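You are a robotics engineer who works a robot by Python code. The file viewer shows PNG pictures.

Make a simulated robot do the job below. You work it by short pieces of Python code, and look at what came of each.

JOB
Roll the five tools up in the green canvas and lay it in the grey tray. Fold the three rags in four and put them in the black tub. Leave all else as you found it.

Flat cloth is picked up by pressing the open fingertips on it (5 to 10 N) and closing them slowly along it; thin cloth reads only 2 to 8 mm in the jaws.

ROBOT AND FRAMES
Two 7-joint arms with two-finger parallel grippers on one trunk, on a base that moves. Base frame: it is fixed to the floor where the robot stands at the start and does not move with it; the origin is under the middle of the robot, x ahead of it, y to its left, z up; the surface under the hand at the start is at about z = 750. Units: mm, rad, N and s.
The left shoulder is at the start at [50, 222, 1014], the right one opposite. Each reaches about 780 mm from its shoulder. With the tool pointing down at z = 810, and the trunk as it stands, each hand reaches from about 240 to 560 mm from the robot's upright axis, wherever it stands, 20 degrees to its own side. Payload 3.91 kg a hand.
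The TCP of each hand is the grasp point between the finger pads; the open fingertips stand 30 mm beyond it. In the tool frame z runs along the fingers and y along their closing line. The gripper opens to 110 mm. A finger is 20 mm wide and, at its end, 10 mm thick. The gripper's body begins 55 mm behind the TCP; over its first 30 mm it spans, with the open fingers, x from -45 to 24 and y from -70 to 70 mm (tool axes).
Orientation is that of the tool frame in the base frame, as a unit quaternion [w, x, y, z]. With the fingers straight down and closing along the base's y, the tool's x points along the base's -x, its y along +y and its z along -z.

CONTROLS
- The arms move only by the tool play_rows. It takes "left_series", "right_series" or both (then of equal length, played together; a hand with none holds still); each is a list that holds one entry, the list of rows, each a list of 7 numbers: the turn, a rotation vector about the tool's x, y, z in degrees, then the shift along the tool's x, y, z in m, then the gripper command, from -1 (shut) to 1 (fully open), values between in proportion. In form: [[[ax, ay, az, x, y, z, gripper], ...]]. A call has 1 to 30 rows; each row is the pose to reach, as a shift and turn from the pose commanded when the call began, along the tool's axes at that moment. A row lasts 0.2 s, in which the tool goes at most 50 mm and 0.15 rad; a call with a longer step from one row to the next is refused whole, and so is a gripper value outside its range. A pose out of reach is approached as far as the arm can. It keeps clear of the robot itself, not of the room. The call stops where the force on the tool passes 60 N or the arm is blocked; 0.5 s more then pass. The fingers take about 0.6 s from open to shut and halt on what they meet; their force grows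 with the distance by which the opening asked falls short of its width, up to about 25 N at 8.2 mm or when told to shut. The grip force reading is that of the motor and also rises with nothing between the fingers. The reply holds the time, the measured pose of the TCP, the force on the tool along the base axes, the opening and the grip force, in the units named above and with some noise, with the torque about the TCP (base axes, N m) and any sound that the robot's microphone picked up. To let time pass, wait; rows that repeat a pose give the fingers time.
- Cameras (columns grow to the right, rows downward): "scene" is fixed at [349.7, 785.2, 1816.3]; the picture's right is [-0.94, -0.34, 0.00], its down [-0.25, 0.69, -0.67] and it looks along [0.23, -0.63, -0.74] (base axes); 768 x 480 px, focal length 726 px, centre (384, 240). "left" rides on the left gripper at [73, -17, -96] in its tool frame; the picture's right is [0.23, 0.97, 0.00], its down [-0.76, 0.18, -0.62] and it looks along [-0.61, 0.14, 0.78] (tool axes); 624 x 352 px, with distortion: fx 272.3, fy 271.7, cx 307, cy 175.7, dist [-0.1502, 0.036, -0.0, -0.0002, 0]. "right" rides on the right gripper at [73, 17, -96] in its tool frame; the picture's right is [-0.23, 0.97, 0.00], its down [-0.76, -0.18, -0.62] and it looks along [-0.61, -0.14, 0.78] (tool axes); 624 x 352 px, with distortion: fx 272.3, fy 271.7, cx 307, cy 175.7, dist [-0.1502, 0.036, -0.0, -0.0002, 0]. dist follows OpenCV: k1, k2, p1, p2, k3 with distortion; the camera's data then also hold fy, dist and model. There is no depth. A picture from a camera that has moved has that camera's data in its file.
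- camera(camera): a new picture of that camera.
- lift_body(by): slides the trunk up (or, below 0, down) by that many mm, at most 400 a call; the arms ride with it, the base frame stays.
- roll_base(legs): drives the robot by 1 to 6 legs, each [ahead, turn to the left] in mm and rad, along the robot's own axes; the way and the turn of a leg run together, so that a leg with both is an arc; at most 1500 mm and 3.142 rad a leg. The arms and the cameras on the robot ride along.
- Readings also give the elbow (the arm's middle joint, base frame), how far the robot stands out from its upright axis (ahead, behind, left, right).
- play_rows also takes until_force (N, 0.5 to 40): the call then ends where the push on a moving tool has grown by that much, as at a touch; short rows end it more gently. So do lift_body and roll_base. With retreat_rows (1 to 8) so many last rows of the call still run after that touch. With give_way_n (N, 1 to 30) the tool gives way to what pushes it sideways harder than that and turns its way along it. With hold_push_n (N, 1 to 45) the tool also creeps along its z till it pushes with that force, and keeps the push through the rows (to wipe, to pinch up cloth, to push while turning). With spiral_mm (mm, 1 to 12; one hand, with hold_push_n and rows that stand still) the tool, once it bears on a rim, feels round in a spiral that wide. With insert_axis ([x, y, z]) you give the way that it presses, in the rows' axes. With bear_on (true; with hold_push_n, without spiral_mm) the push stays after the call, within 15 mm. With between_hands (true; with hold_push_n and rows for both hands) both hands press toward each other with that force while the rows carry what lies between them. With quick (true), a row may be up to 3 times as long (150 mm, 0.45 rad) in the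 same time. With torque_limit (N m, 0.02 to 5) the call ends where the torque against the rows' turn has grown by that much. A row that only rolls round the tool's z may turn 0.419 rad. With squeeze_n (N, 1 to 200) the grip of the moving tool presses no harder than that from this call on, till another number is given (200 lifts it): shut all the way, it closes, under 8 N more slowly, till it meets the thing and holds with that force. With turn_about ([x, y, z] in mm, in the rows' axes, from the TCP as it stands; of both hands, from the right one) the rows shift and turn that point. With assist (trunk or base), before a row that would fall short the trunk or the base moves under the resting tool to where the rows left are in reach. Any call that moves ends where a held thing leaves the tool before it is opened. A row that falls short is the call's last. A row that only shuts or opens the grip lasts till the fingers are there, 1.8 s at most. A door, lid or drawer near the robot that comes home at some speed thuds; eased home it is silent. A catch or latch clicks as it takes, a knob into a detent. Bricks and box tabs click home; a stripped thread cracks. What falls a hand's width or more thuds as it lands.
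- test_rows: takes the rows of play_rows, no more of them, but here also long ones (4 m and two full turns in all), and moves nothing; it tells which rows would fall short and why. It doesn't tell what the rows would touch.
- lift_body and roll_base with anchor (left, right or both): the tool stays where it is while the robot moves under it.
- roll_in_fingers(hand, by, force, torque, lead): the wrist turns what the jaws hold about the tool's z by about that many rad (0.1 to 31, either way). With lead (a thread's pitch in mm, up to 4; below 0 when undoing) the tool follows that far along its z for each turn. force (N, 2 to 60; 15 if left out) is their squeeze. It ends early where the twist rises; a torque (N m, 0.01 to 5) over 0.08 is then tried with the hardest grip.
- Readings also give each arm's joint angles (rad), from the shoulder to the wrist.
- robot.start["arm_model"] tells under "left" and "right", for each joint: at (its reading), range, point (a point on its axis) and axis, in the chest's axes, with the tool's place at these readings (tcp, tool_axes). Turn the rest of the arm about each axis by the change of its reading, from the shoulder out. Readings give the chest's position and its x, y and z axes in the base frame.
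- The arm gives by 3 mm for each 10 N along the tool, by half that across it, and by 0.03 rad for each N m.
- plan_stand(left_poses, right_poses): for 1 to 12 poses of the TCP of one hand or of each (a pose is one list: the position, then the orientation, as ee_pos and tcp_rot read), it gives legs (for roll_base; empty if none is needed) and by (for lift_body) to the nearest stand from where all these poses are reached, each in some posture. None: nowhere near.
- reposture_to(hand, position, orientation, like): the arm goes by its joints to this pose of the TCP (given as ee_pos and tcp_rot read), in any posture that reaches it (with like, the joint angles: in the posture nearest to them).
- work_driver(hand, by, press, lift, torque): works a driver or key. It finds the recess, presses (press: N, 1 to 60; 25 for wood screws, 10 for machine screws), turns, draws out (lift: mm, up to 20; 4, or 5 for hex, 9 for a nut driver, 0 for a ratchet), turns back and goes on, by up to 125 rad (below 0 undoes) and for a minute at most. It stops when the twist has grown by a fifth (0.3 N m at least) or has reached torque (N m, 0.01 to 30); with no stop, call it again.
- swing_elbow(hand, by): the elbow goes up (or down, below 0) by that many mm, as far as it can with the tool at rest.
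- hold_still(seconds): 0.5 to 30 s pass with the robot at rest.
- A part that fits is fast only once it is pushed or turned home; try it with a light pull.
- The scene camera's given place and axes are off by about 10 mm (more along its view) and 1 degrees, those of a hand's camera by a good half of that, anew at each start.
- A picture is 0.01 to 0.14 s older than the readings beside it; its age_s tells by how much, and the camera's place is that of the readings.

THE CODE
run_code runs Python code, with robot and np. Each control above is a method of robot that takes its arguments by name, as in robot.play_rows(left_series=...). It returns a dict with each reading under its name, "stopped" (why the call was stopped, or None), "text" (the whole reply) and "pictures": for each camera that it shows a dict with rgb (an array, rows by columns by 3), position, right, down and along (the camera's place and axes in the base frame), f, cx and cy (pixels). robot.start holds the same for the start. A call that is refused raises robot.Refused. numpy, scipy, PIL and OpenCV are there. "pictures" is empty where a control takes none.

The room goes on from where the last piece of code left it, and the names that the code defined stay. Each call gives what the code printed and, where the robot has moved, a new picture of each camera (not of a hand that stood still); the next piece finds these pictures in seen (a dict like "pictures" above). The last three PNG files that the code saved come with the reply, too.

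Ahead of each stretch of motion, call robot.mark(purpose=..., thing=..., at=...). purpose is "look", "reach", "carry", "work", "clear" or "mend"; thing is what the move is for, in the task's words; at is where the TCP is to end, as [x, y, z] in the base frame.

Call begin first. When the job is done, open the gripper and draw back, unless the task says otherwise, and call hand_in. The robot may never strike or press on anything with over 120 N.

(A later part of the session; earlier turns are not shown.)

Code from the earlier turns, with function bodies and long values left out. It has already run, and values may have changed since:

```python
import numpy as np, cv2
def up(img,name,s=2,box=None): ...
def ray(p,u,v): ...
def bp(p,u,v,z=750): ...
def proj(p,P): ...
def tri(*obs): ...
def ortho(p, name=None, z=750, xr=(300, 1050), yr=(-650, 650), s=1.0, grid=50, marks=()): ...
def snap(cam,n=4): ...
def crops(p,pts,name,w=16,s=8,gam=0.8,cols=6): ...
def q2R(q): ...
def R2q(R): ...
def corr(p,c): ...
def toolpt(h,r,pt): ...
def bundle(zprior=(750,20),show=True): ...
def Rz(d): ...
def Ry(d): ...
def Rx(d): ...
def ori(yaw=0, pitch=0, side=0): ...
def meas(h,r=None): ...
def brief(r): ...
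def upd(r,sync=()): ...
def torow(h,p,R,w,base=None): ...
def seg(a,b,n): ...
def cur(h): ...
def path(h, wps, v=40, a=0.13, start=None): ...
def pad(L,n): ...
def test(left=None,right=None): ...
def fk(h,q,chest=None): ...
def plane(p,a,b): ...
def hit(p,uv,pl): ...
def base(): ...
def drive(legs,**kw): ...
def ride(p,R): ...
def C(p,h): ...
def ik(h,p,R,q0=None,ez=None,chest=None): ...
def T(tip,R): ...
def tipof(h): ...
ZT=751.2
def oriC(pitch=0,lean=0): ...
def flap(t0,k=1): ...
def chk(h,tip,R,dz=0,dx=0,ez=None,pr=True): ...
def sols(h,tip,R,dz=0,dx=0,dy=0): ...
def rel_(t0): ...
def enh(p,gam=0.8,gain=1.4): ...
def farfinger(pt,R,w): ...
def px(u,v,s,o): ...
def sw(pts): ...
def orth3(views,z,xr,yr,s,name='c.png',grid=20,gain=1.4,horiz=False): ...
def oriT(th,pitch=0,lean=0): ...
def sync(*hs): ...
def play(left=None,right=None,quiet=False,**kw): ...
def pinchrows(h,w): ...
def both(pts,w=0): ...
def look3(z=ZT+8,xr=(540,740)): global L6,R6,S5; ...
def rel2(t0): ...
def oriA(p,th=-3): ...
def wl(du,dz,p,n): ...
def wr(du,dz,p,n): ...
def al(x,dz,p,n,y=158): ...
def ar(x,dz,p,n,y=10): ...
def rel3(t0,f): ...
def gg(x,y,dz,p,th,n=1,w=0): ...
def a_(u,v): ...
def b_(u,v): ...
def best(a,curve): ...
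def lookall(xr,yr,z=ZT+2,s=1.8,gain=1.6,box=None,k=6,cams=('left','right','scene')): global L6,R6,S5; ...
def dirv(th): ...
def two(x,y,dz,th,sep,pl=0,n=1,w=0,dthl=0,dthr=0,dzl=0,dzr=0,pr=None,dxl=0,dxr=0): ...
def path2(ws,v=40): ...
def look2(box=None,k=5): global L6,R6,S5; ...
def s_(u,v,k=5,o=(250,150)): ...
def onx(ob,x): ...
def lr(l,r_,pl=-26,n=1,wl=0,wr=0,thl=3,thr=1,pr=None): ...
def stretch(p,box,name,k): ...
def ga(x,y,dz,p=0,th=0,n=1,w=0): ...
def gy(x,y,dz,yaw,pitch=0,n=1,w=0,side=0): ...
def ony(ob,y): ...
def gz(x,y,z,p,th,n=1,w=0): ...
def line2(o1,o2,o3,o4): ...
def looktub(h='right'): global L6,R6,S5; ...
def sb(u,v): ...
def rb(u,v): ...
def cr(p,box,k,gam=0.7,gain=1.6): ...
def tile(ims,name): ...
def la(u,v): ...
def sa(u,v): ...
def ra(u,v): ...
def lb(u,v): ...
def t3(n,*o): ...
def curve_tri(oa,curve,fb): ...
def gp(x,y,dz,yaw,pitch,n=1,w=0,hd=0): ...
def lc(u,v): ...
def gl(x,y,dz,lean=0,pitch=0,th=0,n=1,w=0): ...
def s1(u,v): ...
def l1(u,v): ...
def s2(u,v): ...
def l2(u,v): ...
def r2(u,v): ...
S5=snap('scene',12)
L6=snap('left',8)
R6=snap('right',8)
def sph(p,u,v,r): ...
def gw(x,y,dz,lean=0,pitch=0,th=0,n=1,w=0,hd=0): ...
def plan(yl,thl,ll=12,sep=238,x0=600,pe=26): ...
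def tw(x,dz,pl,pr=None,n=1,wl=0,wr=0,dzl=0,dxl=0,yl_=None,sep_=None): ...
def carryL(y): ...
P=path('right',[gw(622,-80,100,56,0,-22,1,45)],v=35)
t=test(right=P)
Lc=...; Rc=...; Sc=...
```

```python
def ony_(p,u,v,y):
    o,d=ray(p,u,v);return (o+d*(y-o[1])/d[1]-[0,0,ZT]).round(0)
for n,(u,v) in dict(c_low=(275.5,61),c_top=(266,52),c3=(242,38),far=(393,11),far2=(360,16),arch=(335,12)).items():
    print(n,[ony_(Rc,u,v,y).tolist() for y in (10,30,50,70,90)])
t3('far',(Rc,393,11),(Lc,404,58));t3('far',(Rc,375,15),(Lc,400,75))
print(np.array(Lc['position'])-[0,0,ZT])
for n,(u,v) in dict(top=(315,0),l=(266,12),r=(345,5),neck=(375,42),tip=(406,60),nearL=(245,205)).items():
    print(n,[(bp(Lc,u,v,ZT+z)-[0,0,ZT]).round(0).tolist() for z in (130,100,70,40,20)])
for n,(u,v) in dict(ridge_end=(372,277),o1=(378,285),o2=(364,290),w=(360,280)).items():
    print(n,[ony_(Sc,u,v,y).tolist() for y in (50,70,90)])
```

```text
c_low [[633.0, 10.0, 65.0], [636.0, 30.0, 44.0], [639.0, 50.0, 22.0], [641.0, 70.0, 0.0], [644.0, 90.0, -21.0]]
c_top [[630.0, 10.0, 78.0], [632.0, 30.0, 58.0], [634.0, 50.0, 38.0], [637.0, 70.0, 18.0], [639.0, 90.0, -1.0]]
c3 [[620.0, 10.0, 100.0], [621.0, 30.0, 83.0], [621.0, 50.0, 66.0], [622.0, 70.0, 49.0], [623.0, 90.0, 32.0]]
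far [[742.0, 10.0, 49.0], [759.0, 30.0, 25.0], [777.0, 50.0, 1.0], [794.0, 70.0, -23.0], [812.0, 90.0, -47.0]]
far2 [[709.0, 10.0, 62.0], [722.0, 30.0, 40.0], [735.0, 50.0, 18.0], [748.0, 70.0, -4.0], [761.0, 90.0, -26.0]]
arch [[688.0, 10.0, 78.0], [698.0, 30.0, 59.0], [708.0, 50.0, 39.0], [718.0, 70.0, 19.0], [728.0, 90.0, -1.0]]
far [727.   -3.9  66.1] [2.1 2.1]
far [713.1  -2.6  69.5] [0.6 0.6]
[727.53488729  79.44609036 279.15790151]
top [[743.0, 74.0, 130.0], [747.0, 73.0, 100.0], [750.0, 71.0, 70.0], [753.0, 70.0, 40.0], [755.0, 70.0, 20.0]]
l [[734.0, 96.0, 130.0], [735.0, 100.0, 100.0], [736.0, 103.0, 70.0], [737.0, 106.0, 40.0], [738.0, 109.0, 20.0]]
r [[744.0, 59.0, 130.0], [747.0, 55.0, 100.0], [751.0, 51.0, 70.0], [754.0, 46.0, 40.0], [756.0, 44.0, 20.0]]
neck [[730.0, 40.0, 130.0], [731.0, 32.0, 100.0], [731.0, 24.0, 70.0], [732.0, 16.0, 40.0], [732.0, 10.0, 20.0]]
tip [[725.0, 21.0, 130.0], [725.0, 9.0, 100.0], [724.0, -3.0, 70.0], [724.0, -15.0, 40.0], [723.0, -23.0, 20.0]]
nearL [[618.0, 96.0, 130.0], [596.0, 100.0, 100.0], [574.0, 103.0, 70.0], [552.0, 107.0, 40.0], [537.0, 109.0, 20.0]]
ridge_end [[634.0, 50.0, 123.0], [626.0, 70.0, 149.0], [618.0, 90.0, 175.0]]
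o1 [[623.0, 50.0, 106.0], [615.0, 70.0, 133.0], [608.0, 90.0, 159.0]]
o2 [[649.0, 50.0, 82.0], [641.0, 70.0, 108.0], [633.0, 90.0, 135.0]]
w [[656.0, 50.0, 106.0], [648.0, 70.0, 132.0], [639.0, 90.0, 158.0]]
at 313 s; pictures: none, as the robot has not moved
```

```python
y=181
W=[gw(640,85,185,0,6,-80),gw(595,120,300,0,0,-55),gz(595,155,1240,0,-28),gz(650,y-4,1352,6,-6),gz(720,y,1380,18,-1.5),gz(812,y,1376,30,-1.5),gz(860,y,1318,31,-1.5)]
P=path('left',W,v=30);print(len(P));t=test(left=P)
if 'every row' in t['text']:
    robot.mark(purpose='carry',thing='red rag',at=[845,y,1344])
    r=play(left=P)
```

```text
28
every row is in reach
resync left [-0.9  1.4 -0.1]
t=319.4 stopped=None base=[270.9, 112.7, 0.003]
 left p=[843.7, 182.8, 1343.6] F=[0.2, -1.5, 2.8] w=3.2 ff=24.5 el=[554.0, 376.0, 1407.0] q=[2.24, 0.22, -1.75, 1.03, 1.77, -1.5, -0.8]
 right p=[613.8, -103.5, 868.5] F=[0.1, -0.2, 3.9] w=44.8 ff=0.1 el=[391.0, -397.0, 1161.0] q=[0.84, 1.31, -1.68, 1.92, -0.44, 0.31, -1.9]
at 320 s; pictures: scene, left
```

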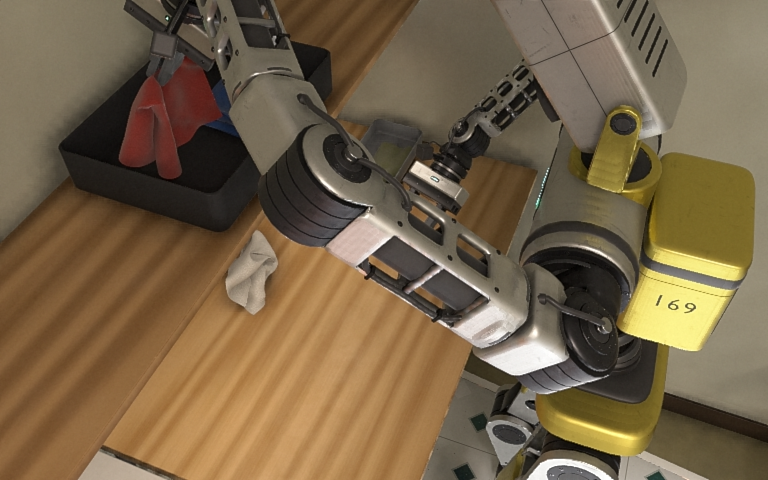

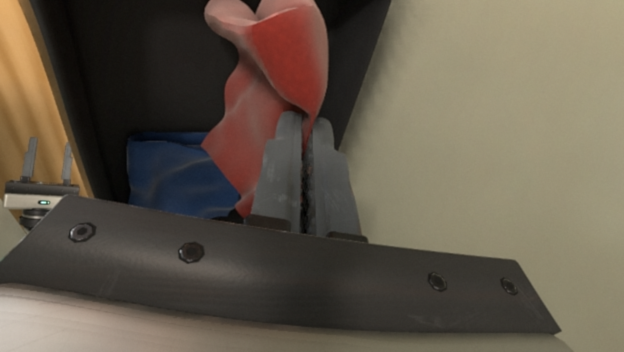

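```python
look2((40,0,340,240),4)
Rc=C(R6,'right');Lc=C(L6,'left');Sc=C(S5,'scene')
tile([cr(L6,(130,0,480,230),3.4,0.5,2.0)],'a.png')
```

```text
at 321 s; pictures: b.png, c.png, a.png
```

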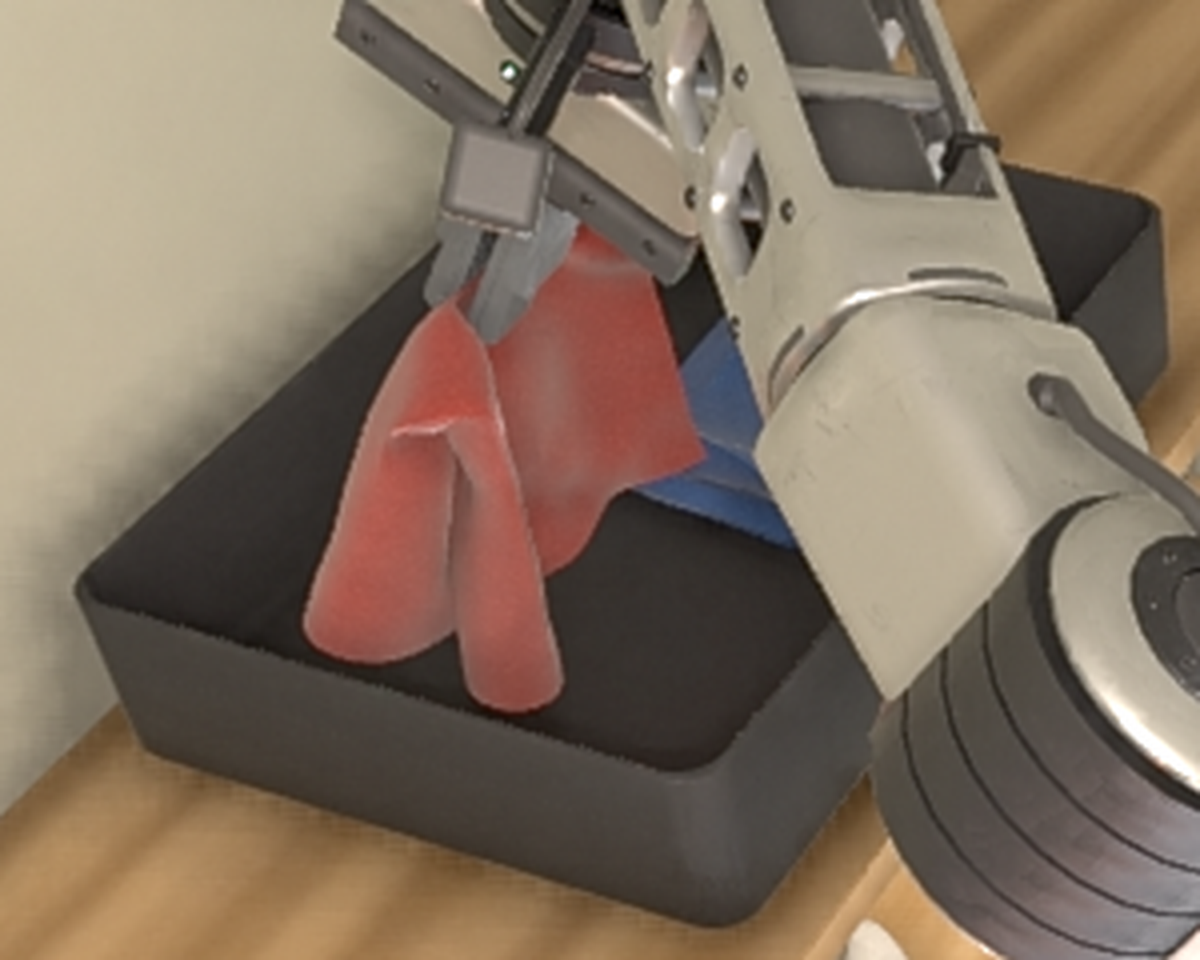

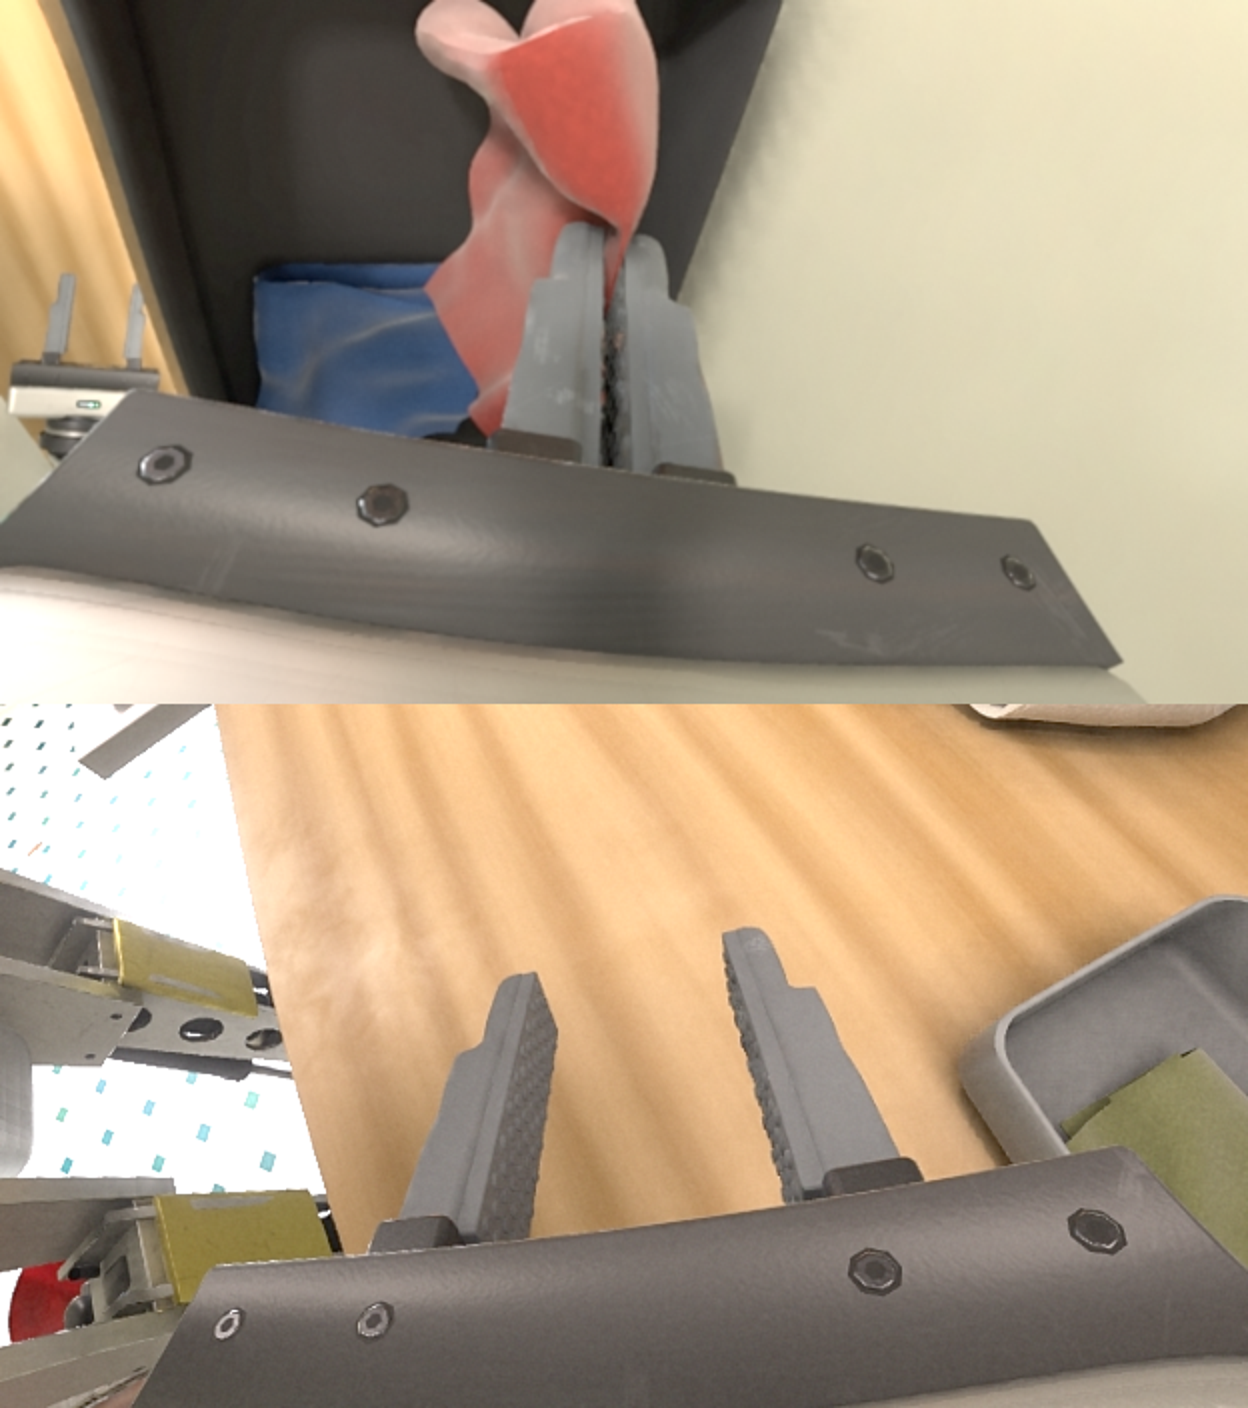

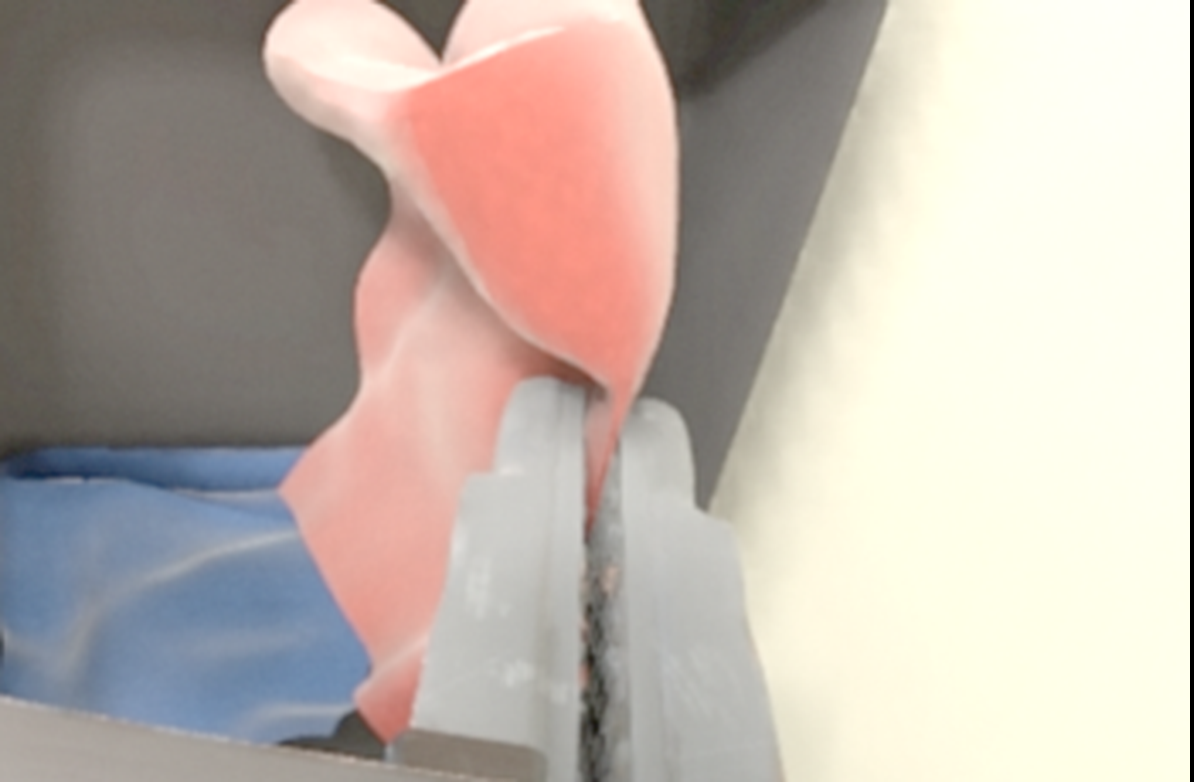

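```python
def t4(n,*o): X,e=tri(*o);print(n,X,e);return X
t4('corner',(Sc,216.3,114.3),(Lc,212,144));t4('notch',(Sc,196,122),(Lc,235,116));t4('low',(Sc,182,140),(Lc,236,84))
t4('tube1',(Sc,180,172),(Lc,208,15));t4('tube1b',(Sc,157,168),(Lc,245,2));t4('shoulder',(Sc,164,105),(Lc,247,28));t4('sh2',(Sc,138,108),(Lc,295,8))
def onx_(p,u,v,x):
    o,d=ray(p,u,v);return (o+d*(x-o[0])/d[0]).round(0)
for n,(u,v) in dict(t1=(168,178),t2=(132,165),t2l=(116,156)).items(): print(n,[ (ony_(Sc,u,v,yy)+[0,0,ZT]).round(0).tolist() for yy in (220,235,250,265)])
print(tipof('left'))
```

```text
corner [ 847.5   94.6 1194.2] [np.float64(0.4), np.float64(0.4)]
notch [ 868.6  119.9 1192.2] [np.float64(2.2), np.float64(2.2)]
low [ 872.5  150.1 1183.2] [np.float64(0.0), np.float64(0.0)]
tube1 [ 844.6  207.1 1180.7] [np.float64(1.9), np.float64(1.9)]
tube1b [ 868.9  220.7 1192.2] [np.float64(2.4), np.float64(2.4)]
shoulder [ 826.   226.6 1308.2] [np.float64(2.8), np.float64(2.8)]
sh2 [ 851.4  236.9 1304. ] [np.float64(0.8), np.float64(0.8)]
t1 [[853.0, 220.0, 1178.0], [840.0, 235.0, 1195.0], [827.0, 250.0, 1212.0], [813.0, 265.0, 1230.0]]
t2 [[906.0, 220.0, 1185.0], [892.0, 235.0, 1202.0], [877.0, 250.0, 1219.0], [862.0, 265.0, 1236.0]]
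t2l [[928.0, 220.0, 1194.0], [913.0, 235.0, 1211.0], [898.0, 250.0, 1227.0], [882.0, 265.0, 1244.0]]
[ 859.1469809   182.44383061 1317.88494751]
at 321 s; pictures: none, as the robot has not moved
```

```python
y=191
W=[gz(900,189,1316,34,-1.5,2),gz(920,y,1302,35,-1.5,2),gz(893,y,1281,31,-1.5,2),gz(838,y,1229,18,-1.5,5),gz(795,y,1188,6,-1.5,4),gz(780,y,1176,2,-1.5,2)]
P=path('left',W,v=25);t=test(left=P)
if 'every row' in t['text']:
    robot.mark(purpose='carry',thing='red rag',at=[779,y,1206])
    r=play(left=P)
    looktub('left')
```

```text
every row is in reach
t=324.7 stopped=None base=[270.9, 112.7, 0.003]
 left p=[778.6, 190.5, 1208.0] F=[0.6, 2.3, 4.3] w=3.5 ff=25.1 el=[581.0, 403.0, 1354.0] q=[2.04, 0.31, -1.76, 1.23, 1.98, -1.66, -0.7]
 right p=[613.5, -103.5, 868.5] F=[0.4, -0.8, 3.4] w=44.8 ff=0.1 el=[391.0, -397.0, 1161.0] q=[0.84, 1.31, -1.68, 1.92, -0.44, 0.31, -1.9]
at 325 s; pictures: scene, left, c.png, b.png, a.png
```

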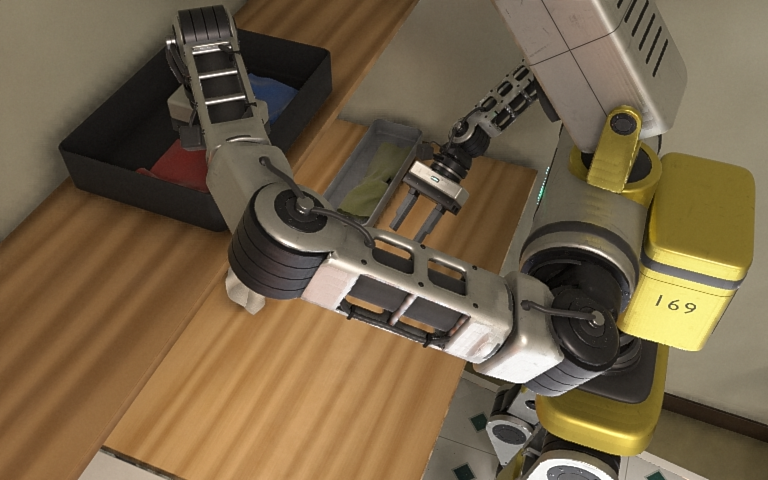

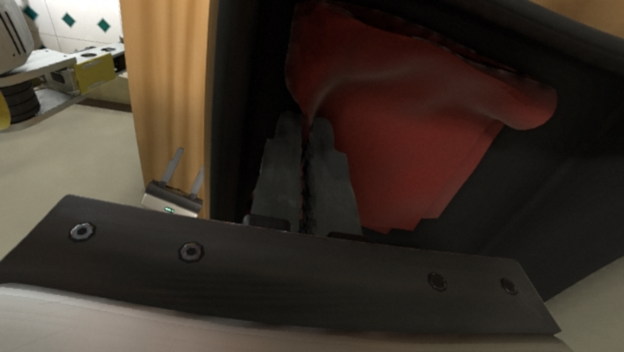

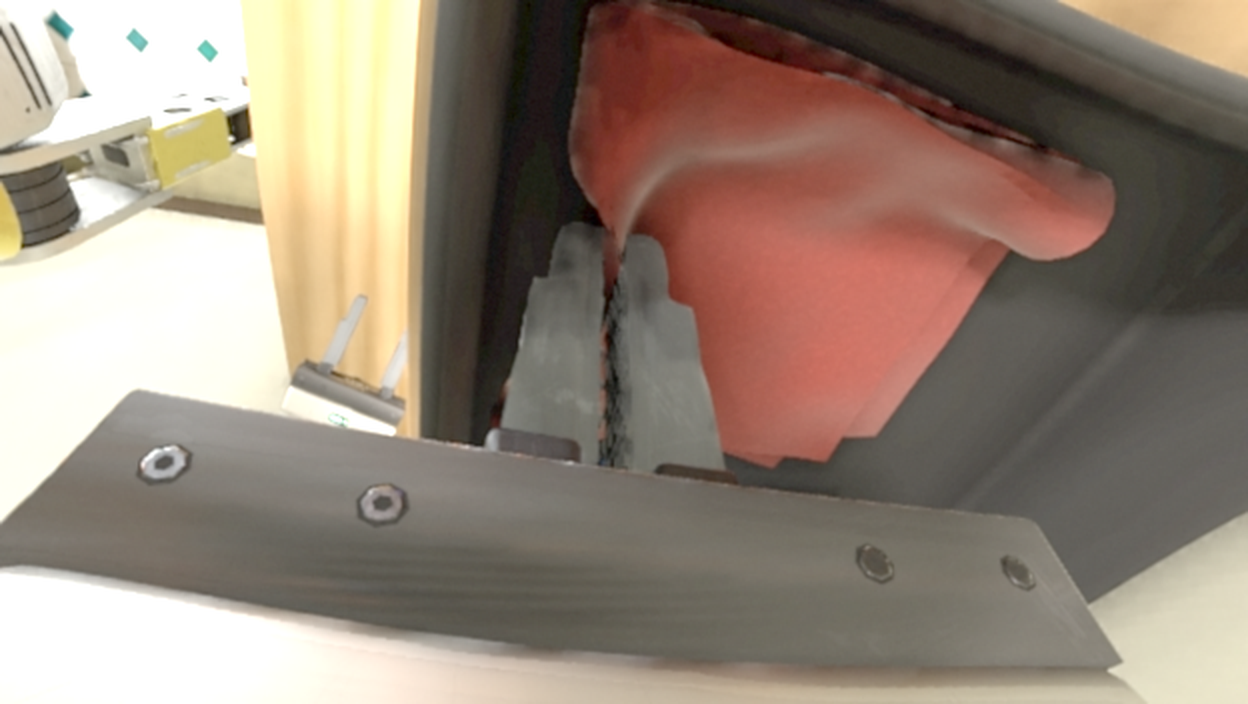

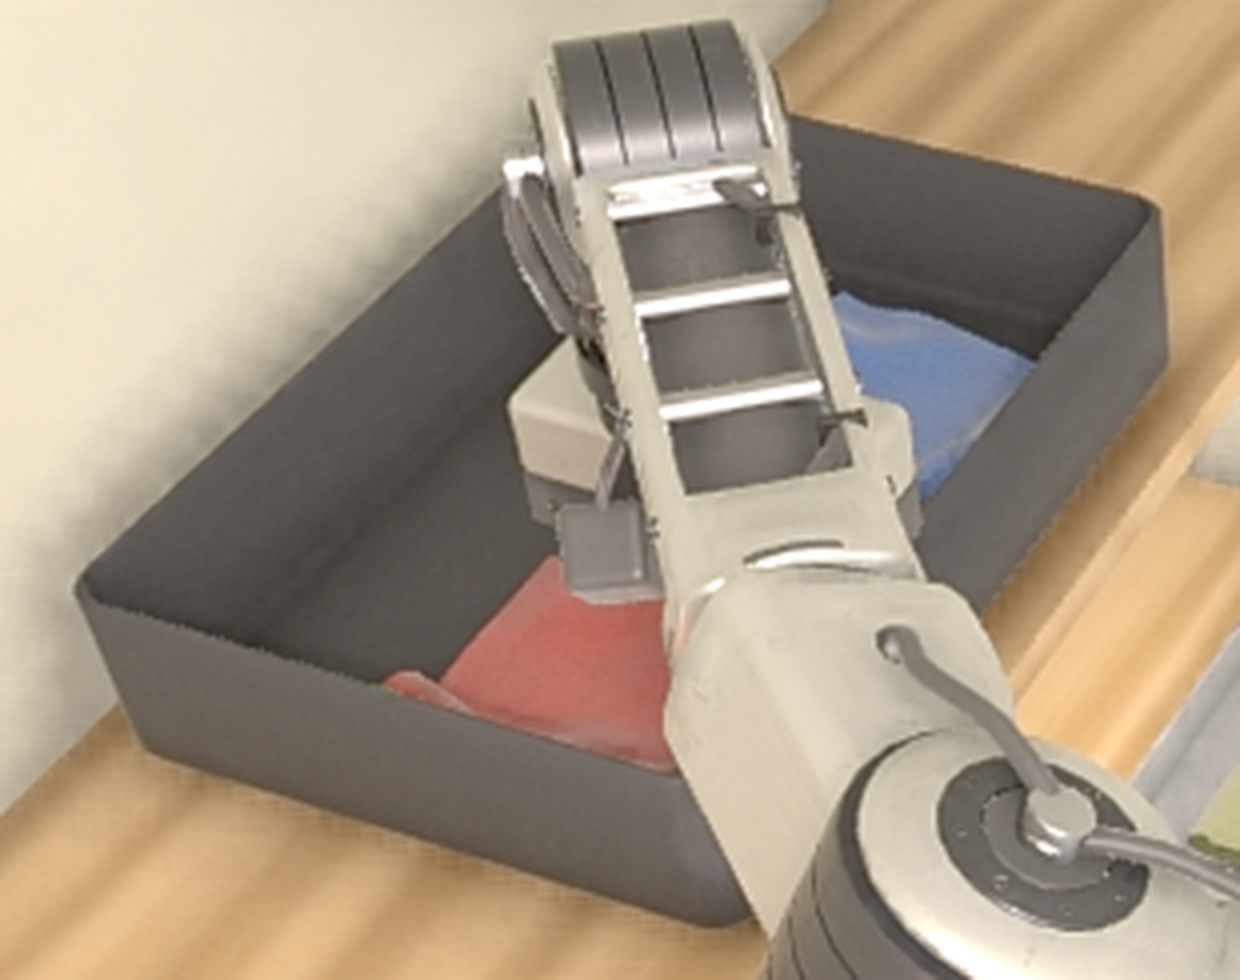

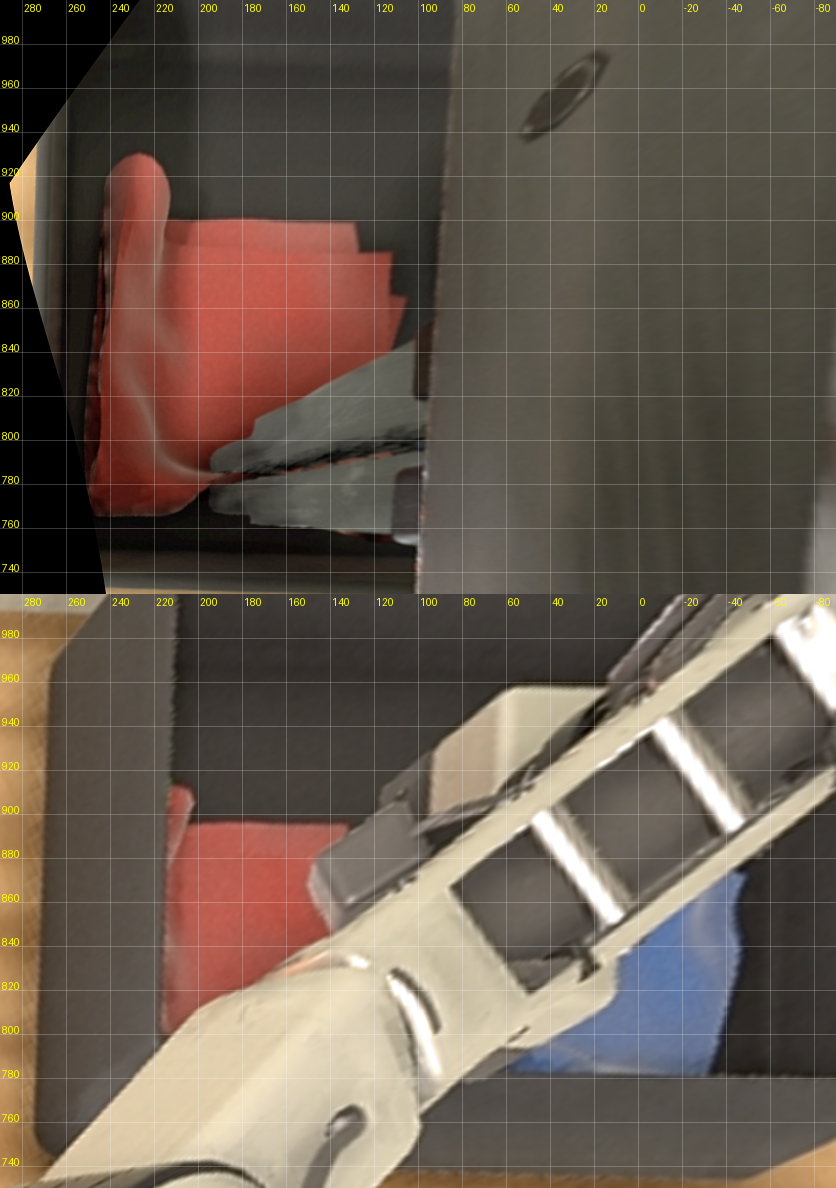

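```python
robot.mark(purpose='clear',thing='red rag',at=[776,y,1300])
P=path('left',[gz(780,y,1176,2,-1.5,2,14),gz(779,y,1186,2,-1.5,2,24),gz(779,y,1272,6,-1.5,4,24)],v=30)
r=play(left=P);looktub('left')
```

```text
t=327.6 stopped=None base=[270.9, 112.7, 0.003]
 left p=[775.8, 190.6, 1302.0] F=[0.6, 1.8, -0.9] w=24.0 ff=0.0 el=[563.0, 382.0, 1393.0] q=[2.18, 0.24, -1.7, 1.04, 2.01, -1.81, -0.77]
 right p=[613.8, -103.4, 868.3] F=[0.4, -0.1, 3.6] w=44.8 ff=0.0 el=[392.0, -397.0, 1161.0] q=[0.84, 1.31, -1.68, 1.92, -0.44, 0.31, -1.9]
at 328 s; pictures: scene, left, c.png, b.png, a.png
```

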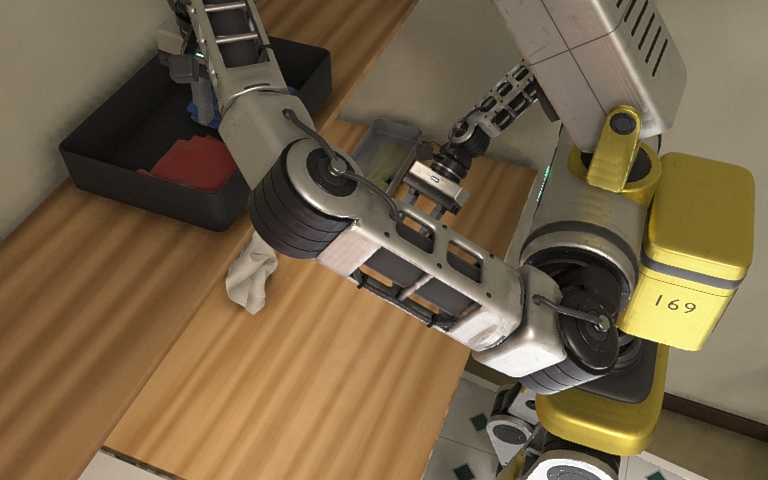

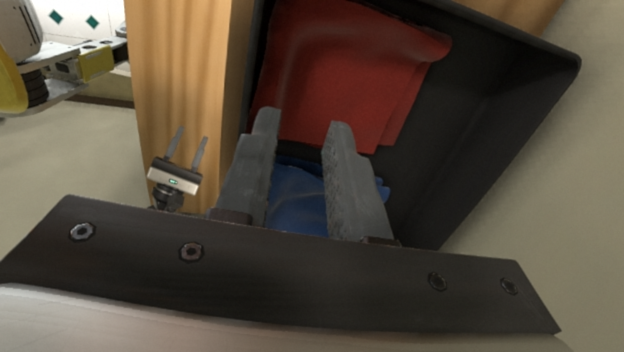

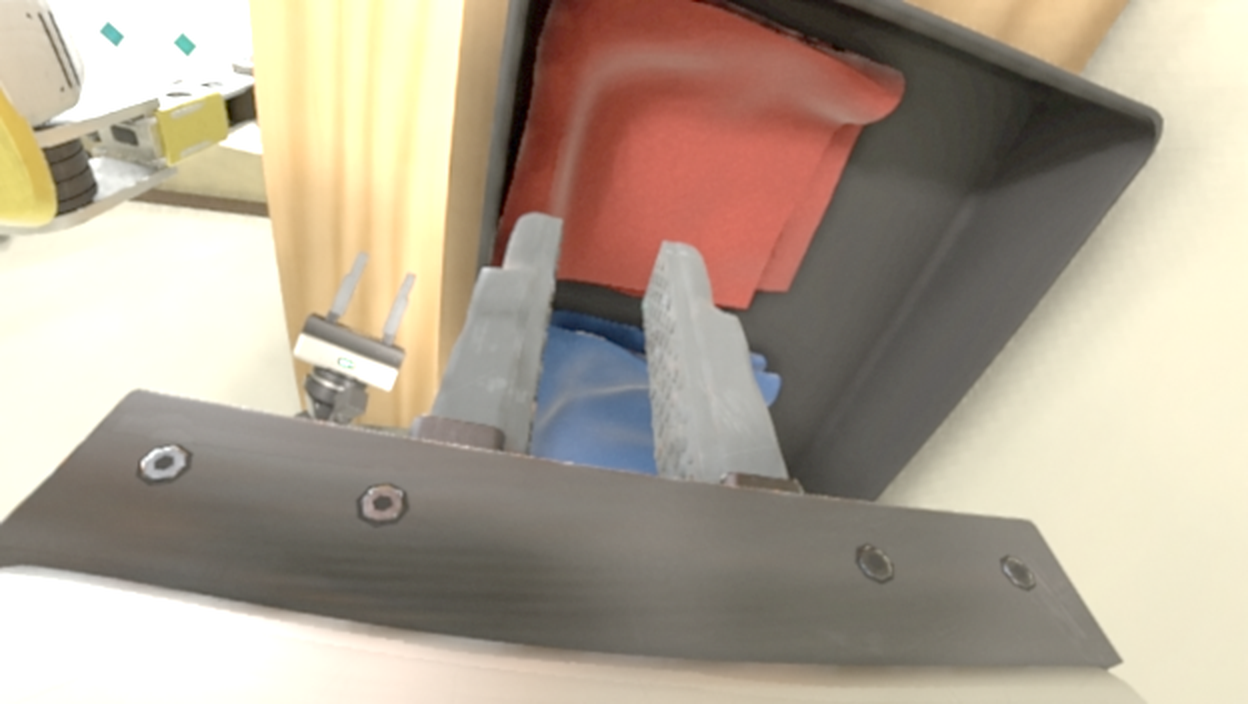

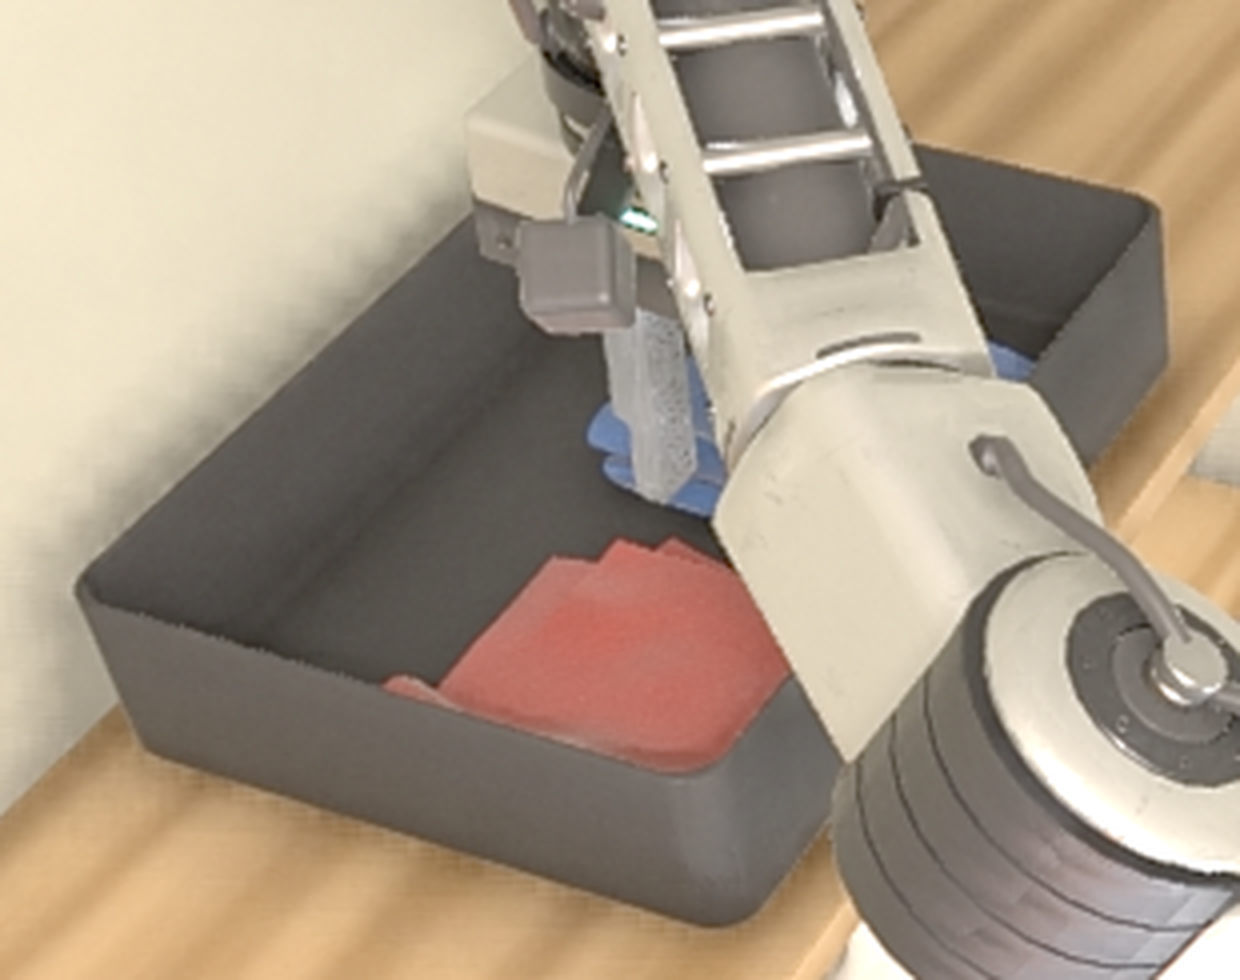

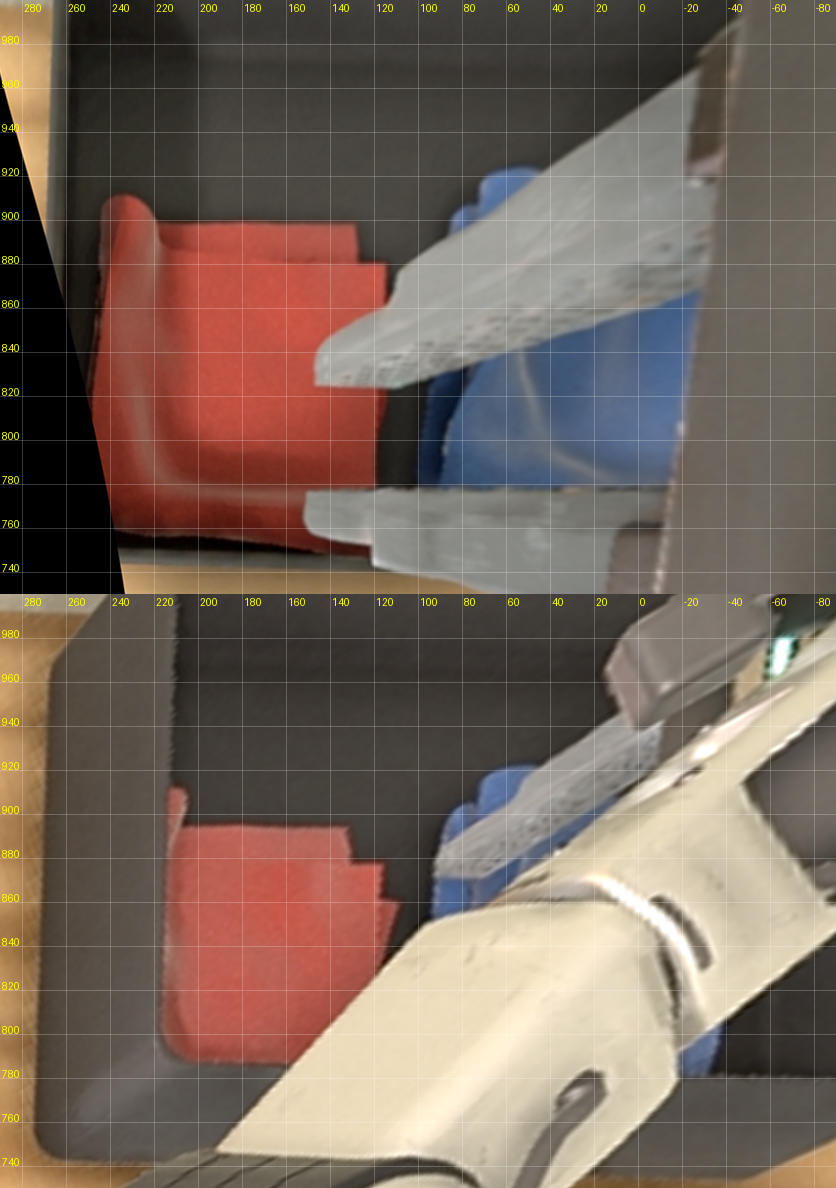

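```python
S5=snap('scene',16);Sc=C(S5,'scene')
orth3([Sc],ZT+10,(780,980),(-100,160),4,name='a.png',gain=1.3)
up(enh(S5,0.9,1.3)['rgb'],'b.png',12,(215,225,290,325))
for n,(u,v) in dict(tip=(253.5,314.3),e1=(243,304),e2=(264,306),e3=(265,290)).items(): print(n,[(bp(Sc,u,v,ZT+z)-[0,0,ZT]).round(0).tolist() for z in (2,10,20)])
```

```text
tip [[843.0, 114.0, 2.0], [839.0, 119.0, 10.0], [835.0, 125.0, 20.0]]
e1 [[872.0, 99.0, 2.0], [868.0, 104.0, 10.0], [863.0, 111.0, 20.0]]
e2 [[834.0, 90.0, 2.0], [830.0, 95.0, 10.0], [825.0, 102.0, 20.0]]
e3 [[849.0, 55.0, 2.0], [845.0, 61.0, 10.0], [840.0, 67.0, 20.0]]
at 328 s; pictures: a.png, b.png
```

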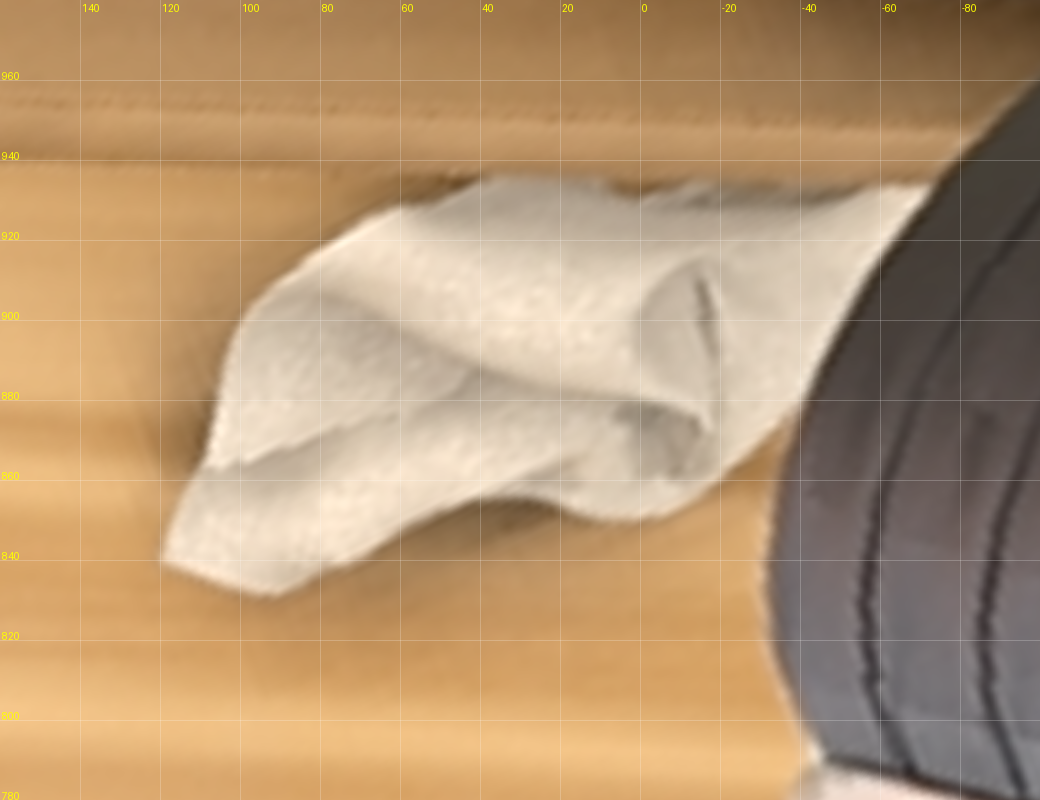

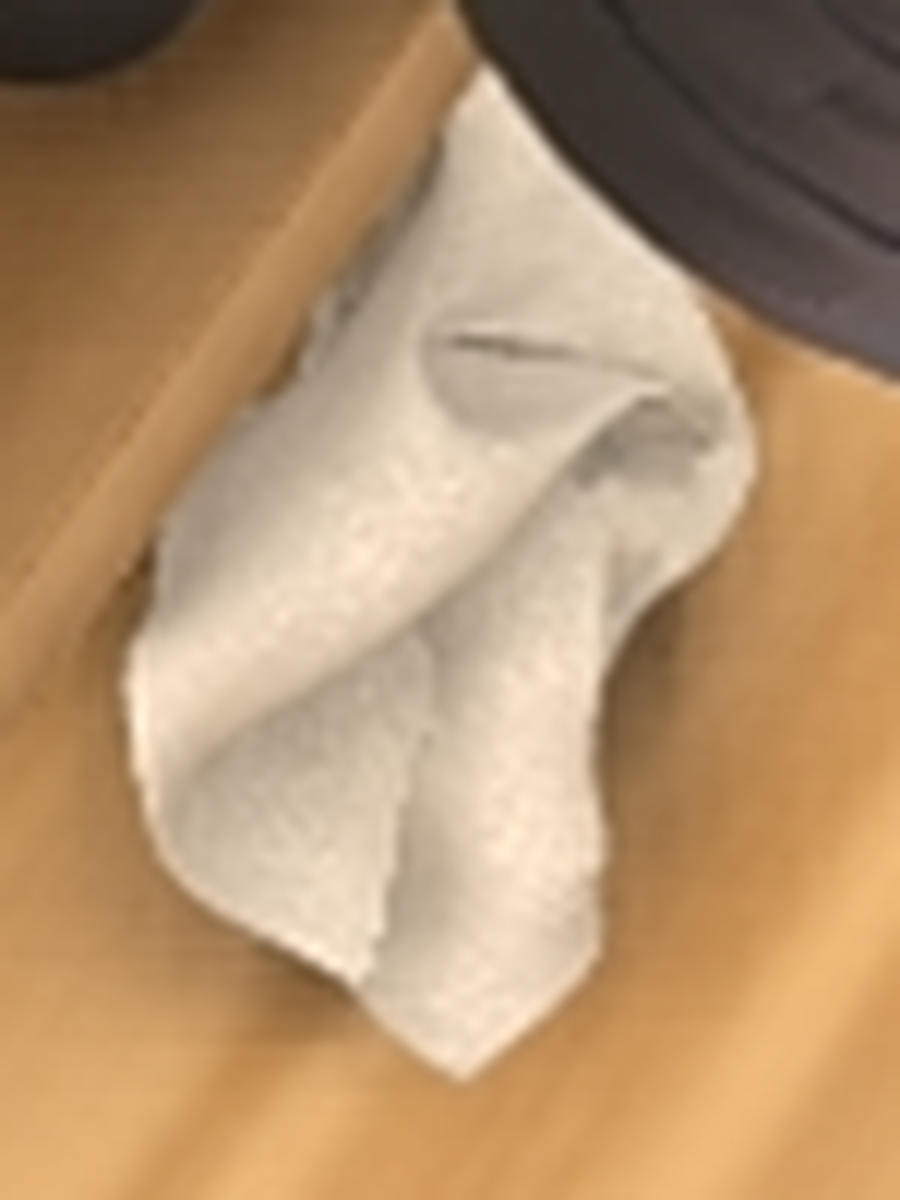

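```python
W=[gz(660,198,1280,2,-1.5,1,41),gz(620,205,1215,0,-1.5,1,41),gw(620,205,240,0,3,-8,1,41),gw(690,180,130,8,12,-42,1,41),gw(812,128,72,22,4,-66,1,41)]
P=path('left',W,v=42);print(len(P));t=test(left=P)
if 'every row' in t['text']:
    robot.mark(purpose='reach',thing='white rag',at=[800,123,ZT+99])
    r=play(left=P)
    lookall((760,980),(-100,200),z=ZT+10,s=2.4,cams=('left','scene'))
    tile([cr(L6,(150,0,560,220),3,0.8,1.3)],'c.png')
```

```text
20
every row is in reach
resync left [ 1.1 -2.3  0.7]
t=332.1 stopped=None base=[270.9, 112.7, 0.003]
 left p=[800.9, 121.1, 850.9] F=[-0.1, -0.6, 0.7] w=41.2 ff=0.0 el=[616.0, 306.0, 1183.0] q=[1.47, -0.02, -2.19, 1.18, 1.19, -1.02, -1.23]
 right p=[613.7, -103.4, 868.6] F=[0.7, 2.2, 2.4] w=44.8 ff=0.1 el=[391.0, -398.0, 1161.0] q=[0.85, 1.32, -1.68, 1.93, -0.44, 0.31, -1.89]
scene crop (162, 215, 339, 362) 6
at 332 s; pictures: scene, left, a.png, b.png, c.png
```

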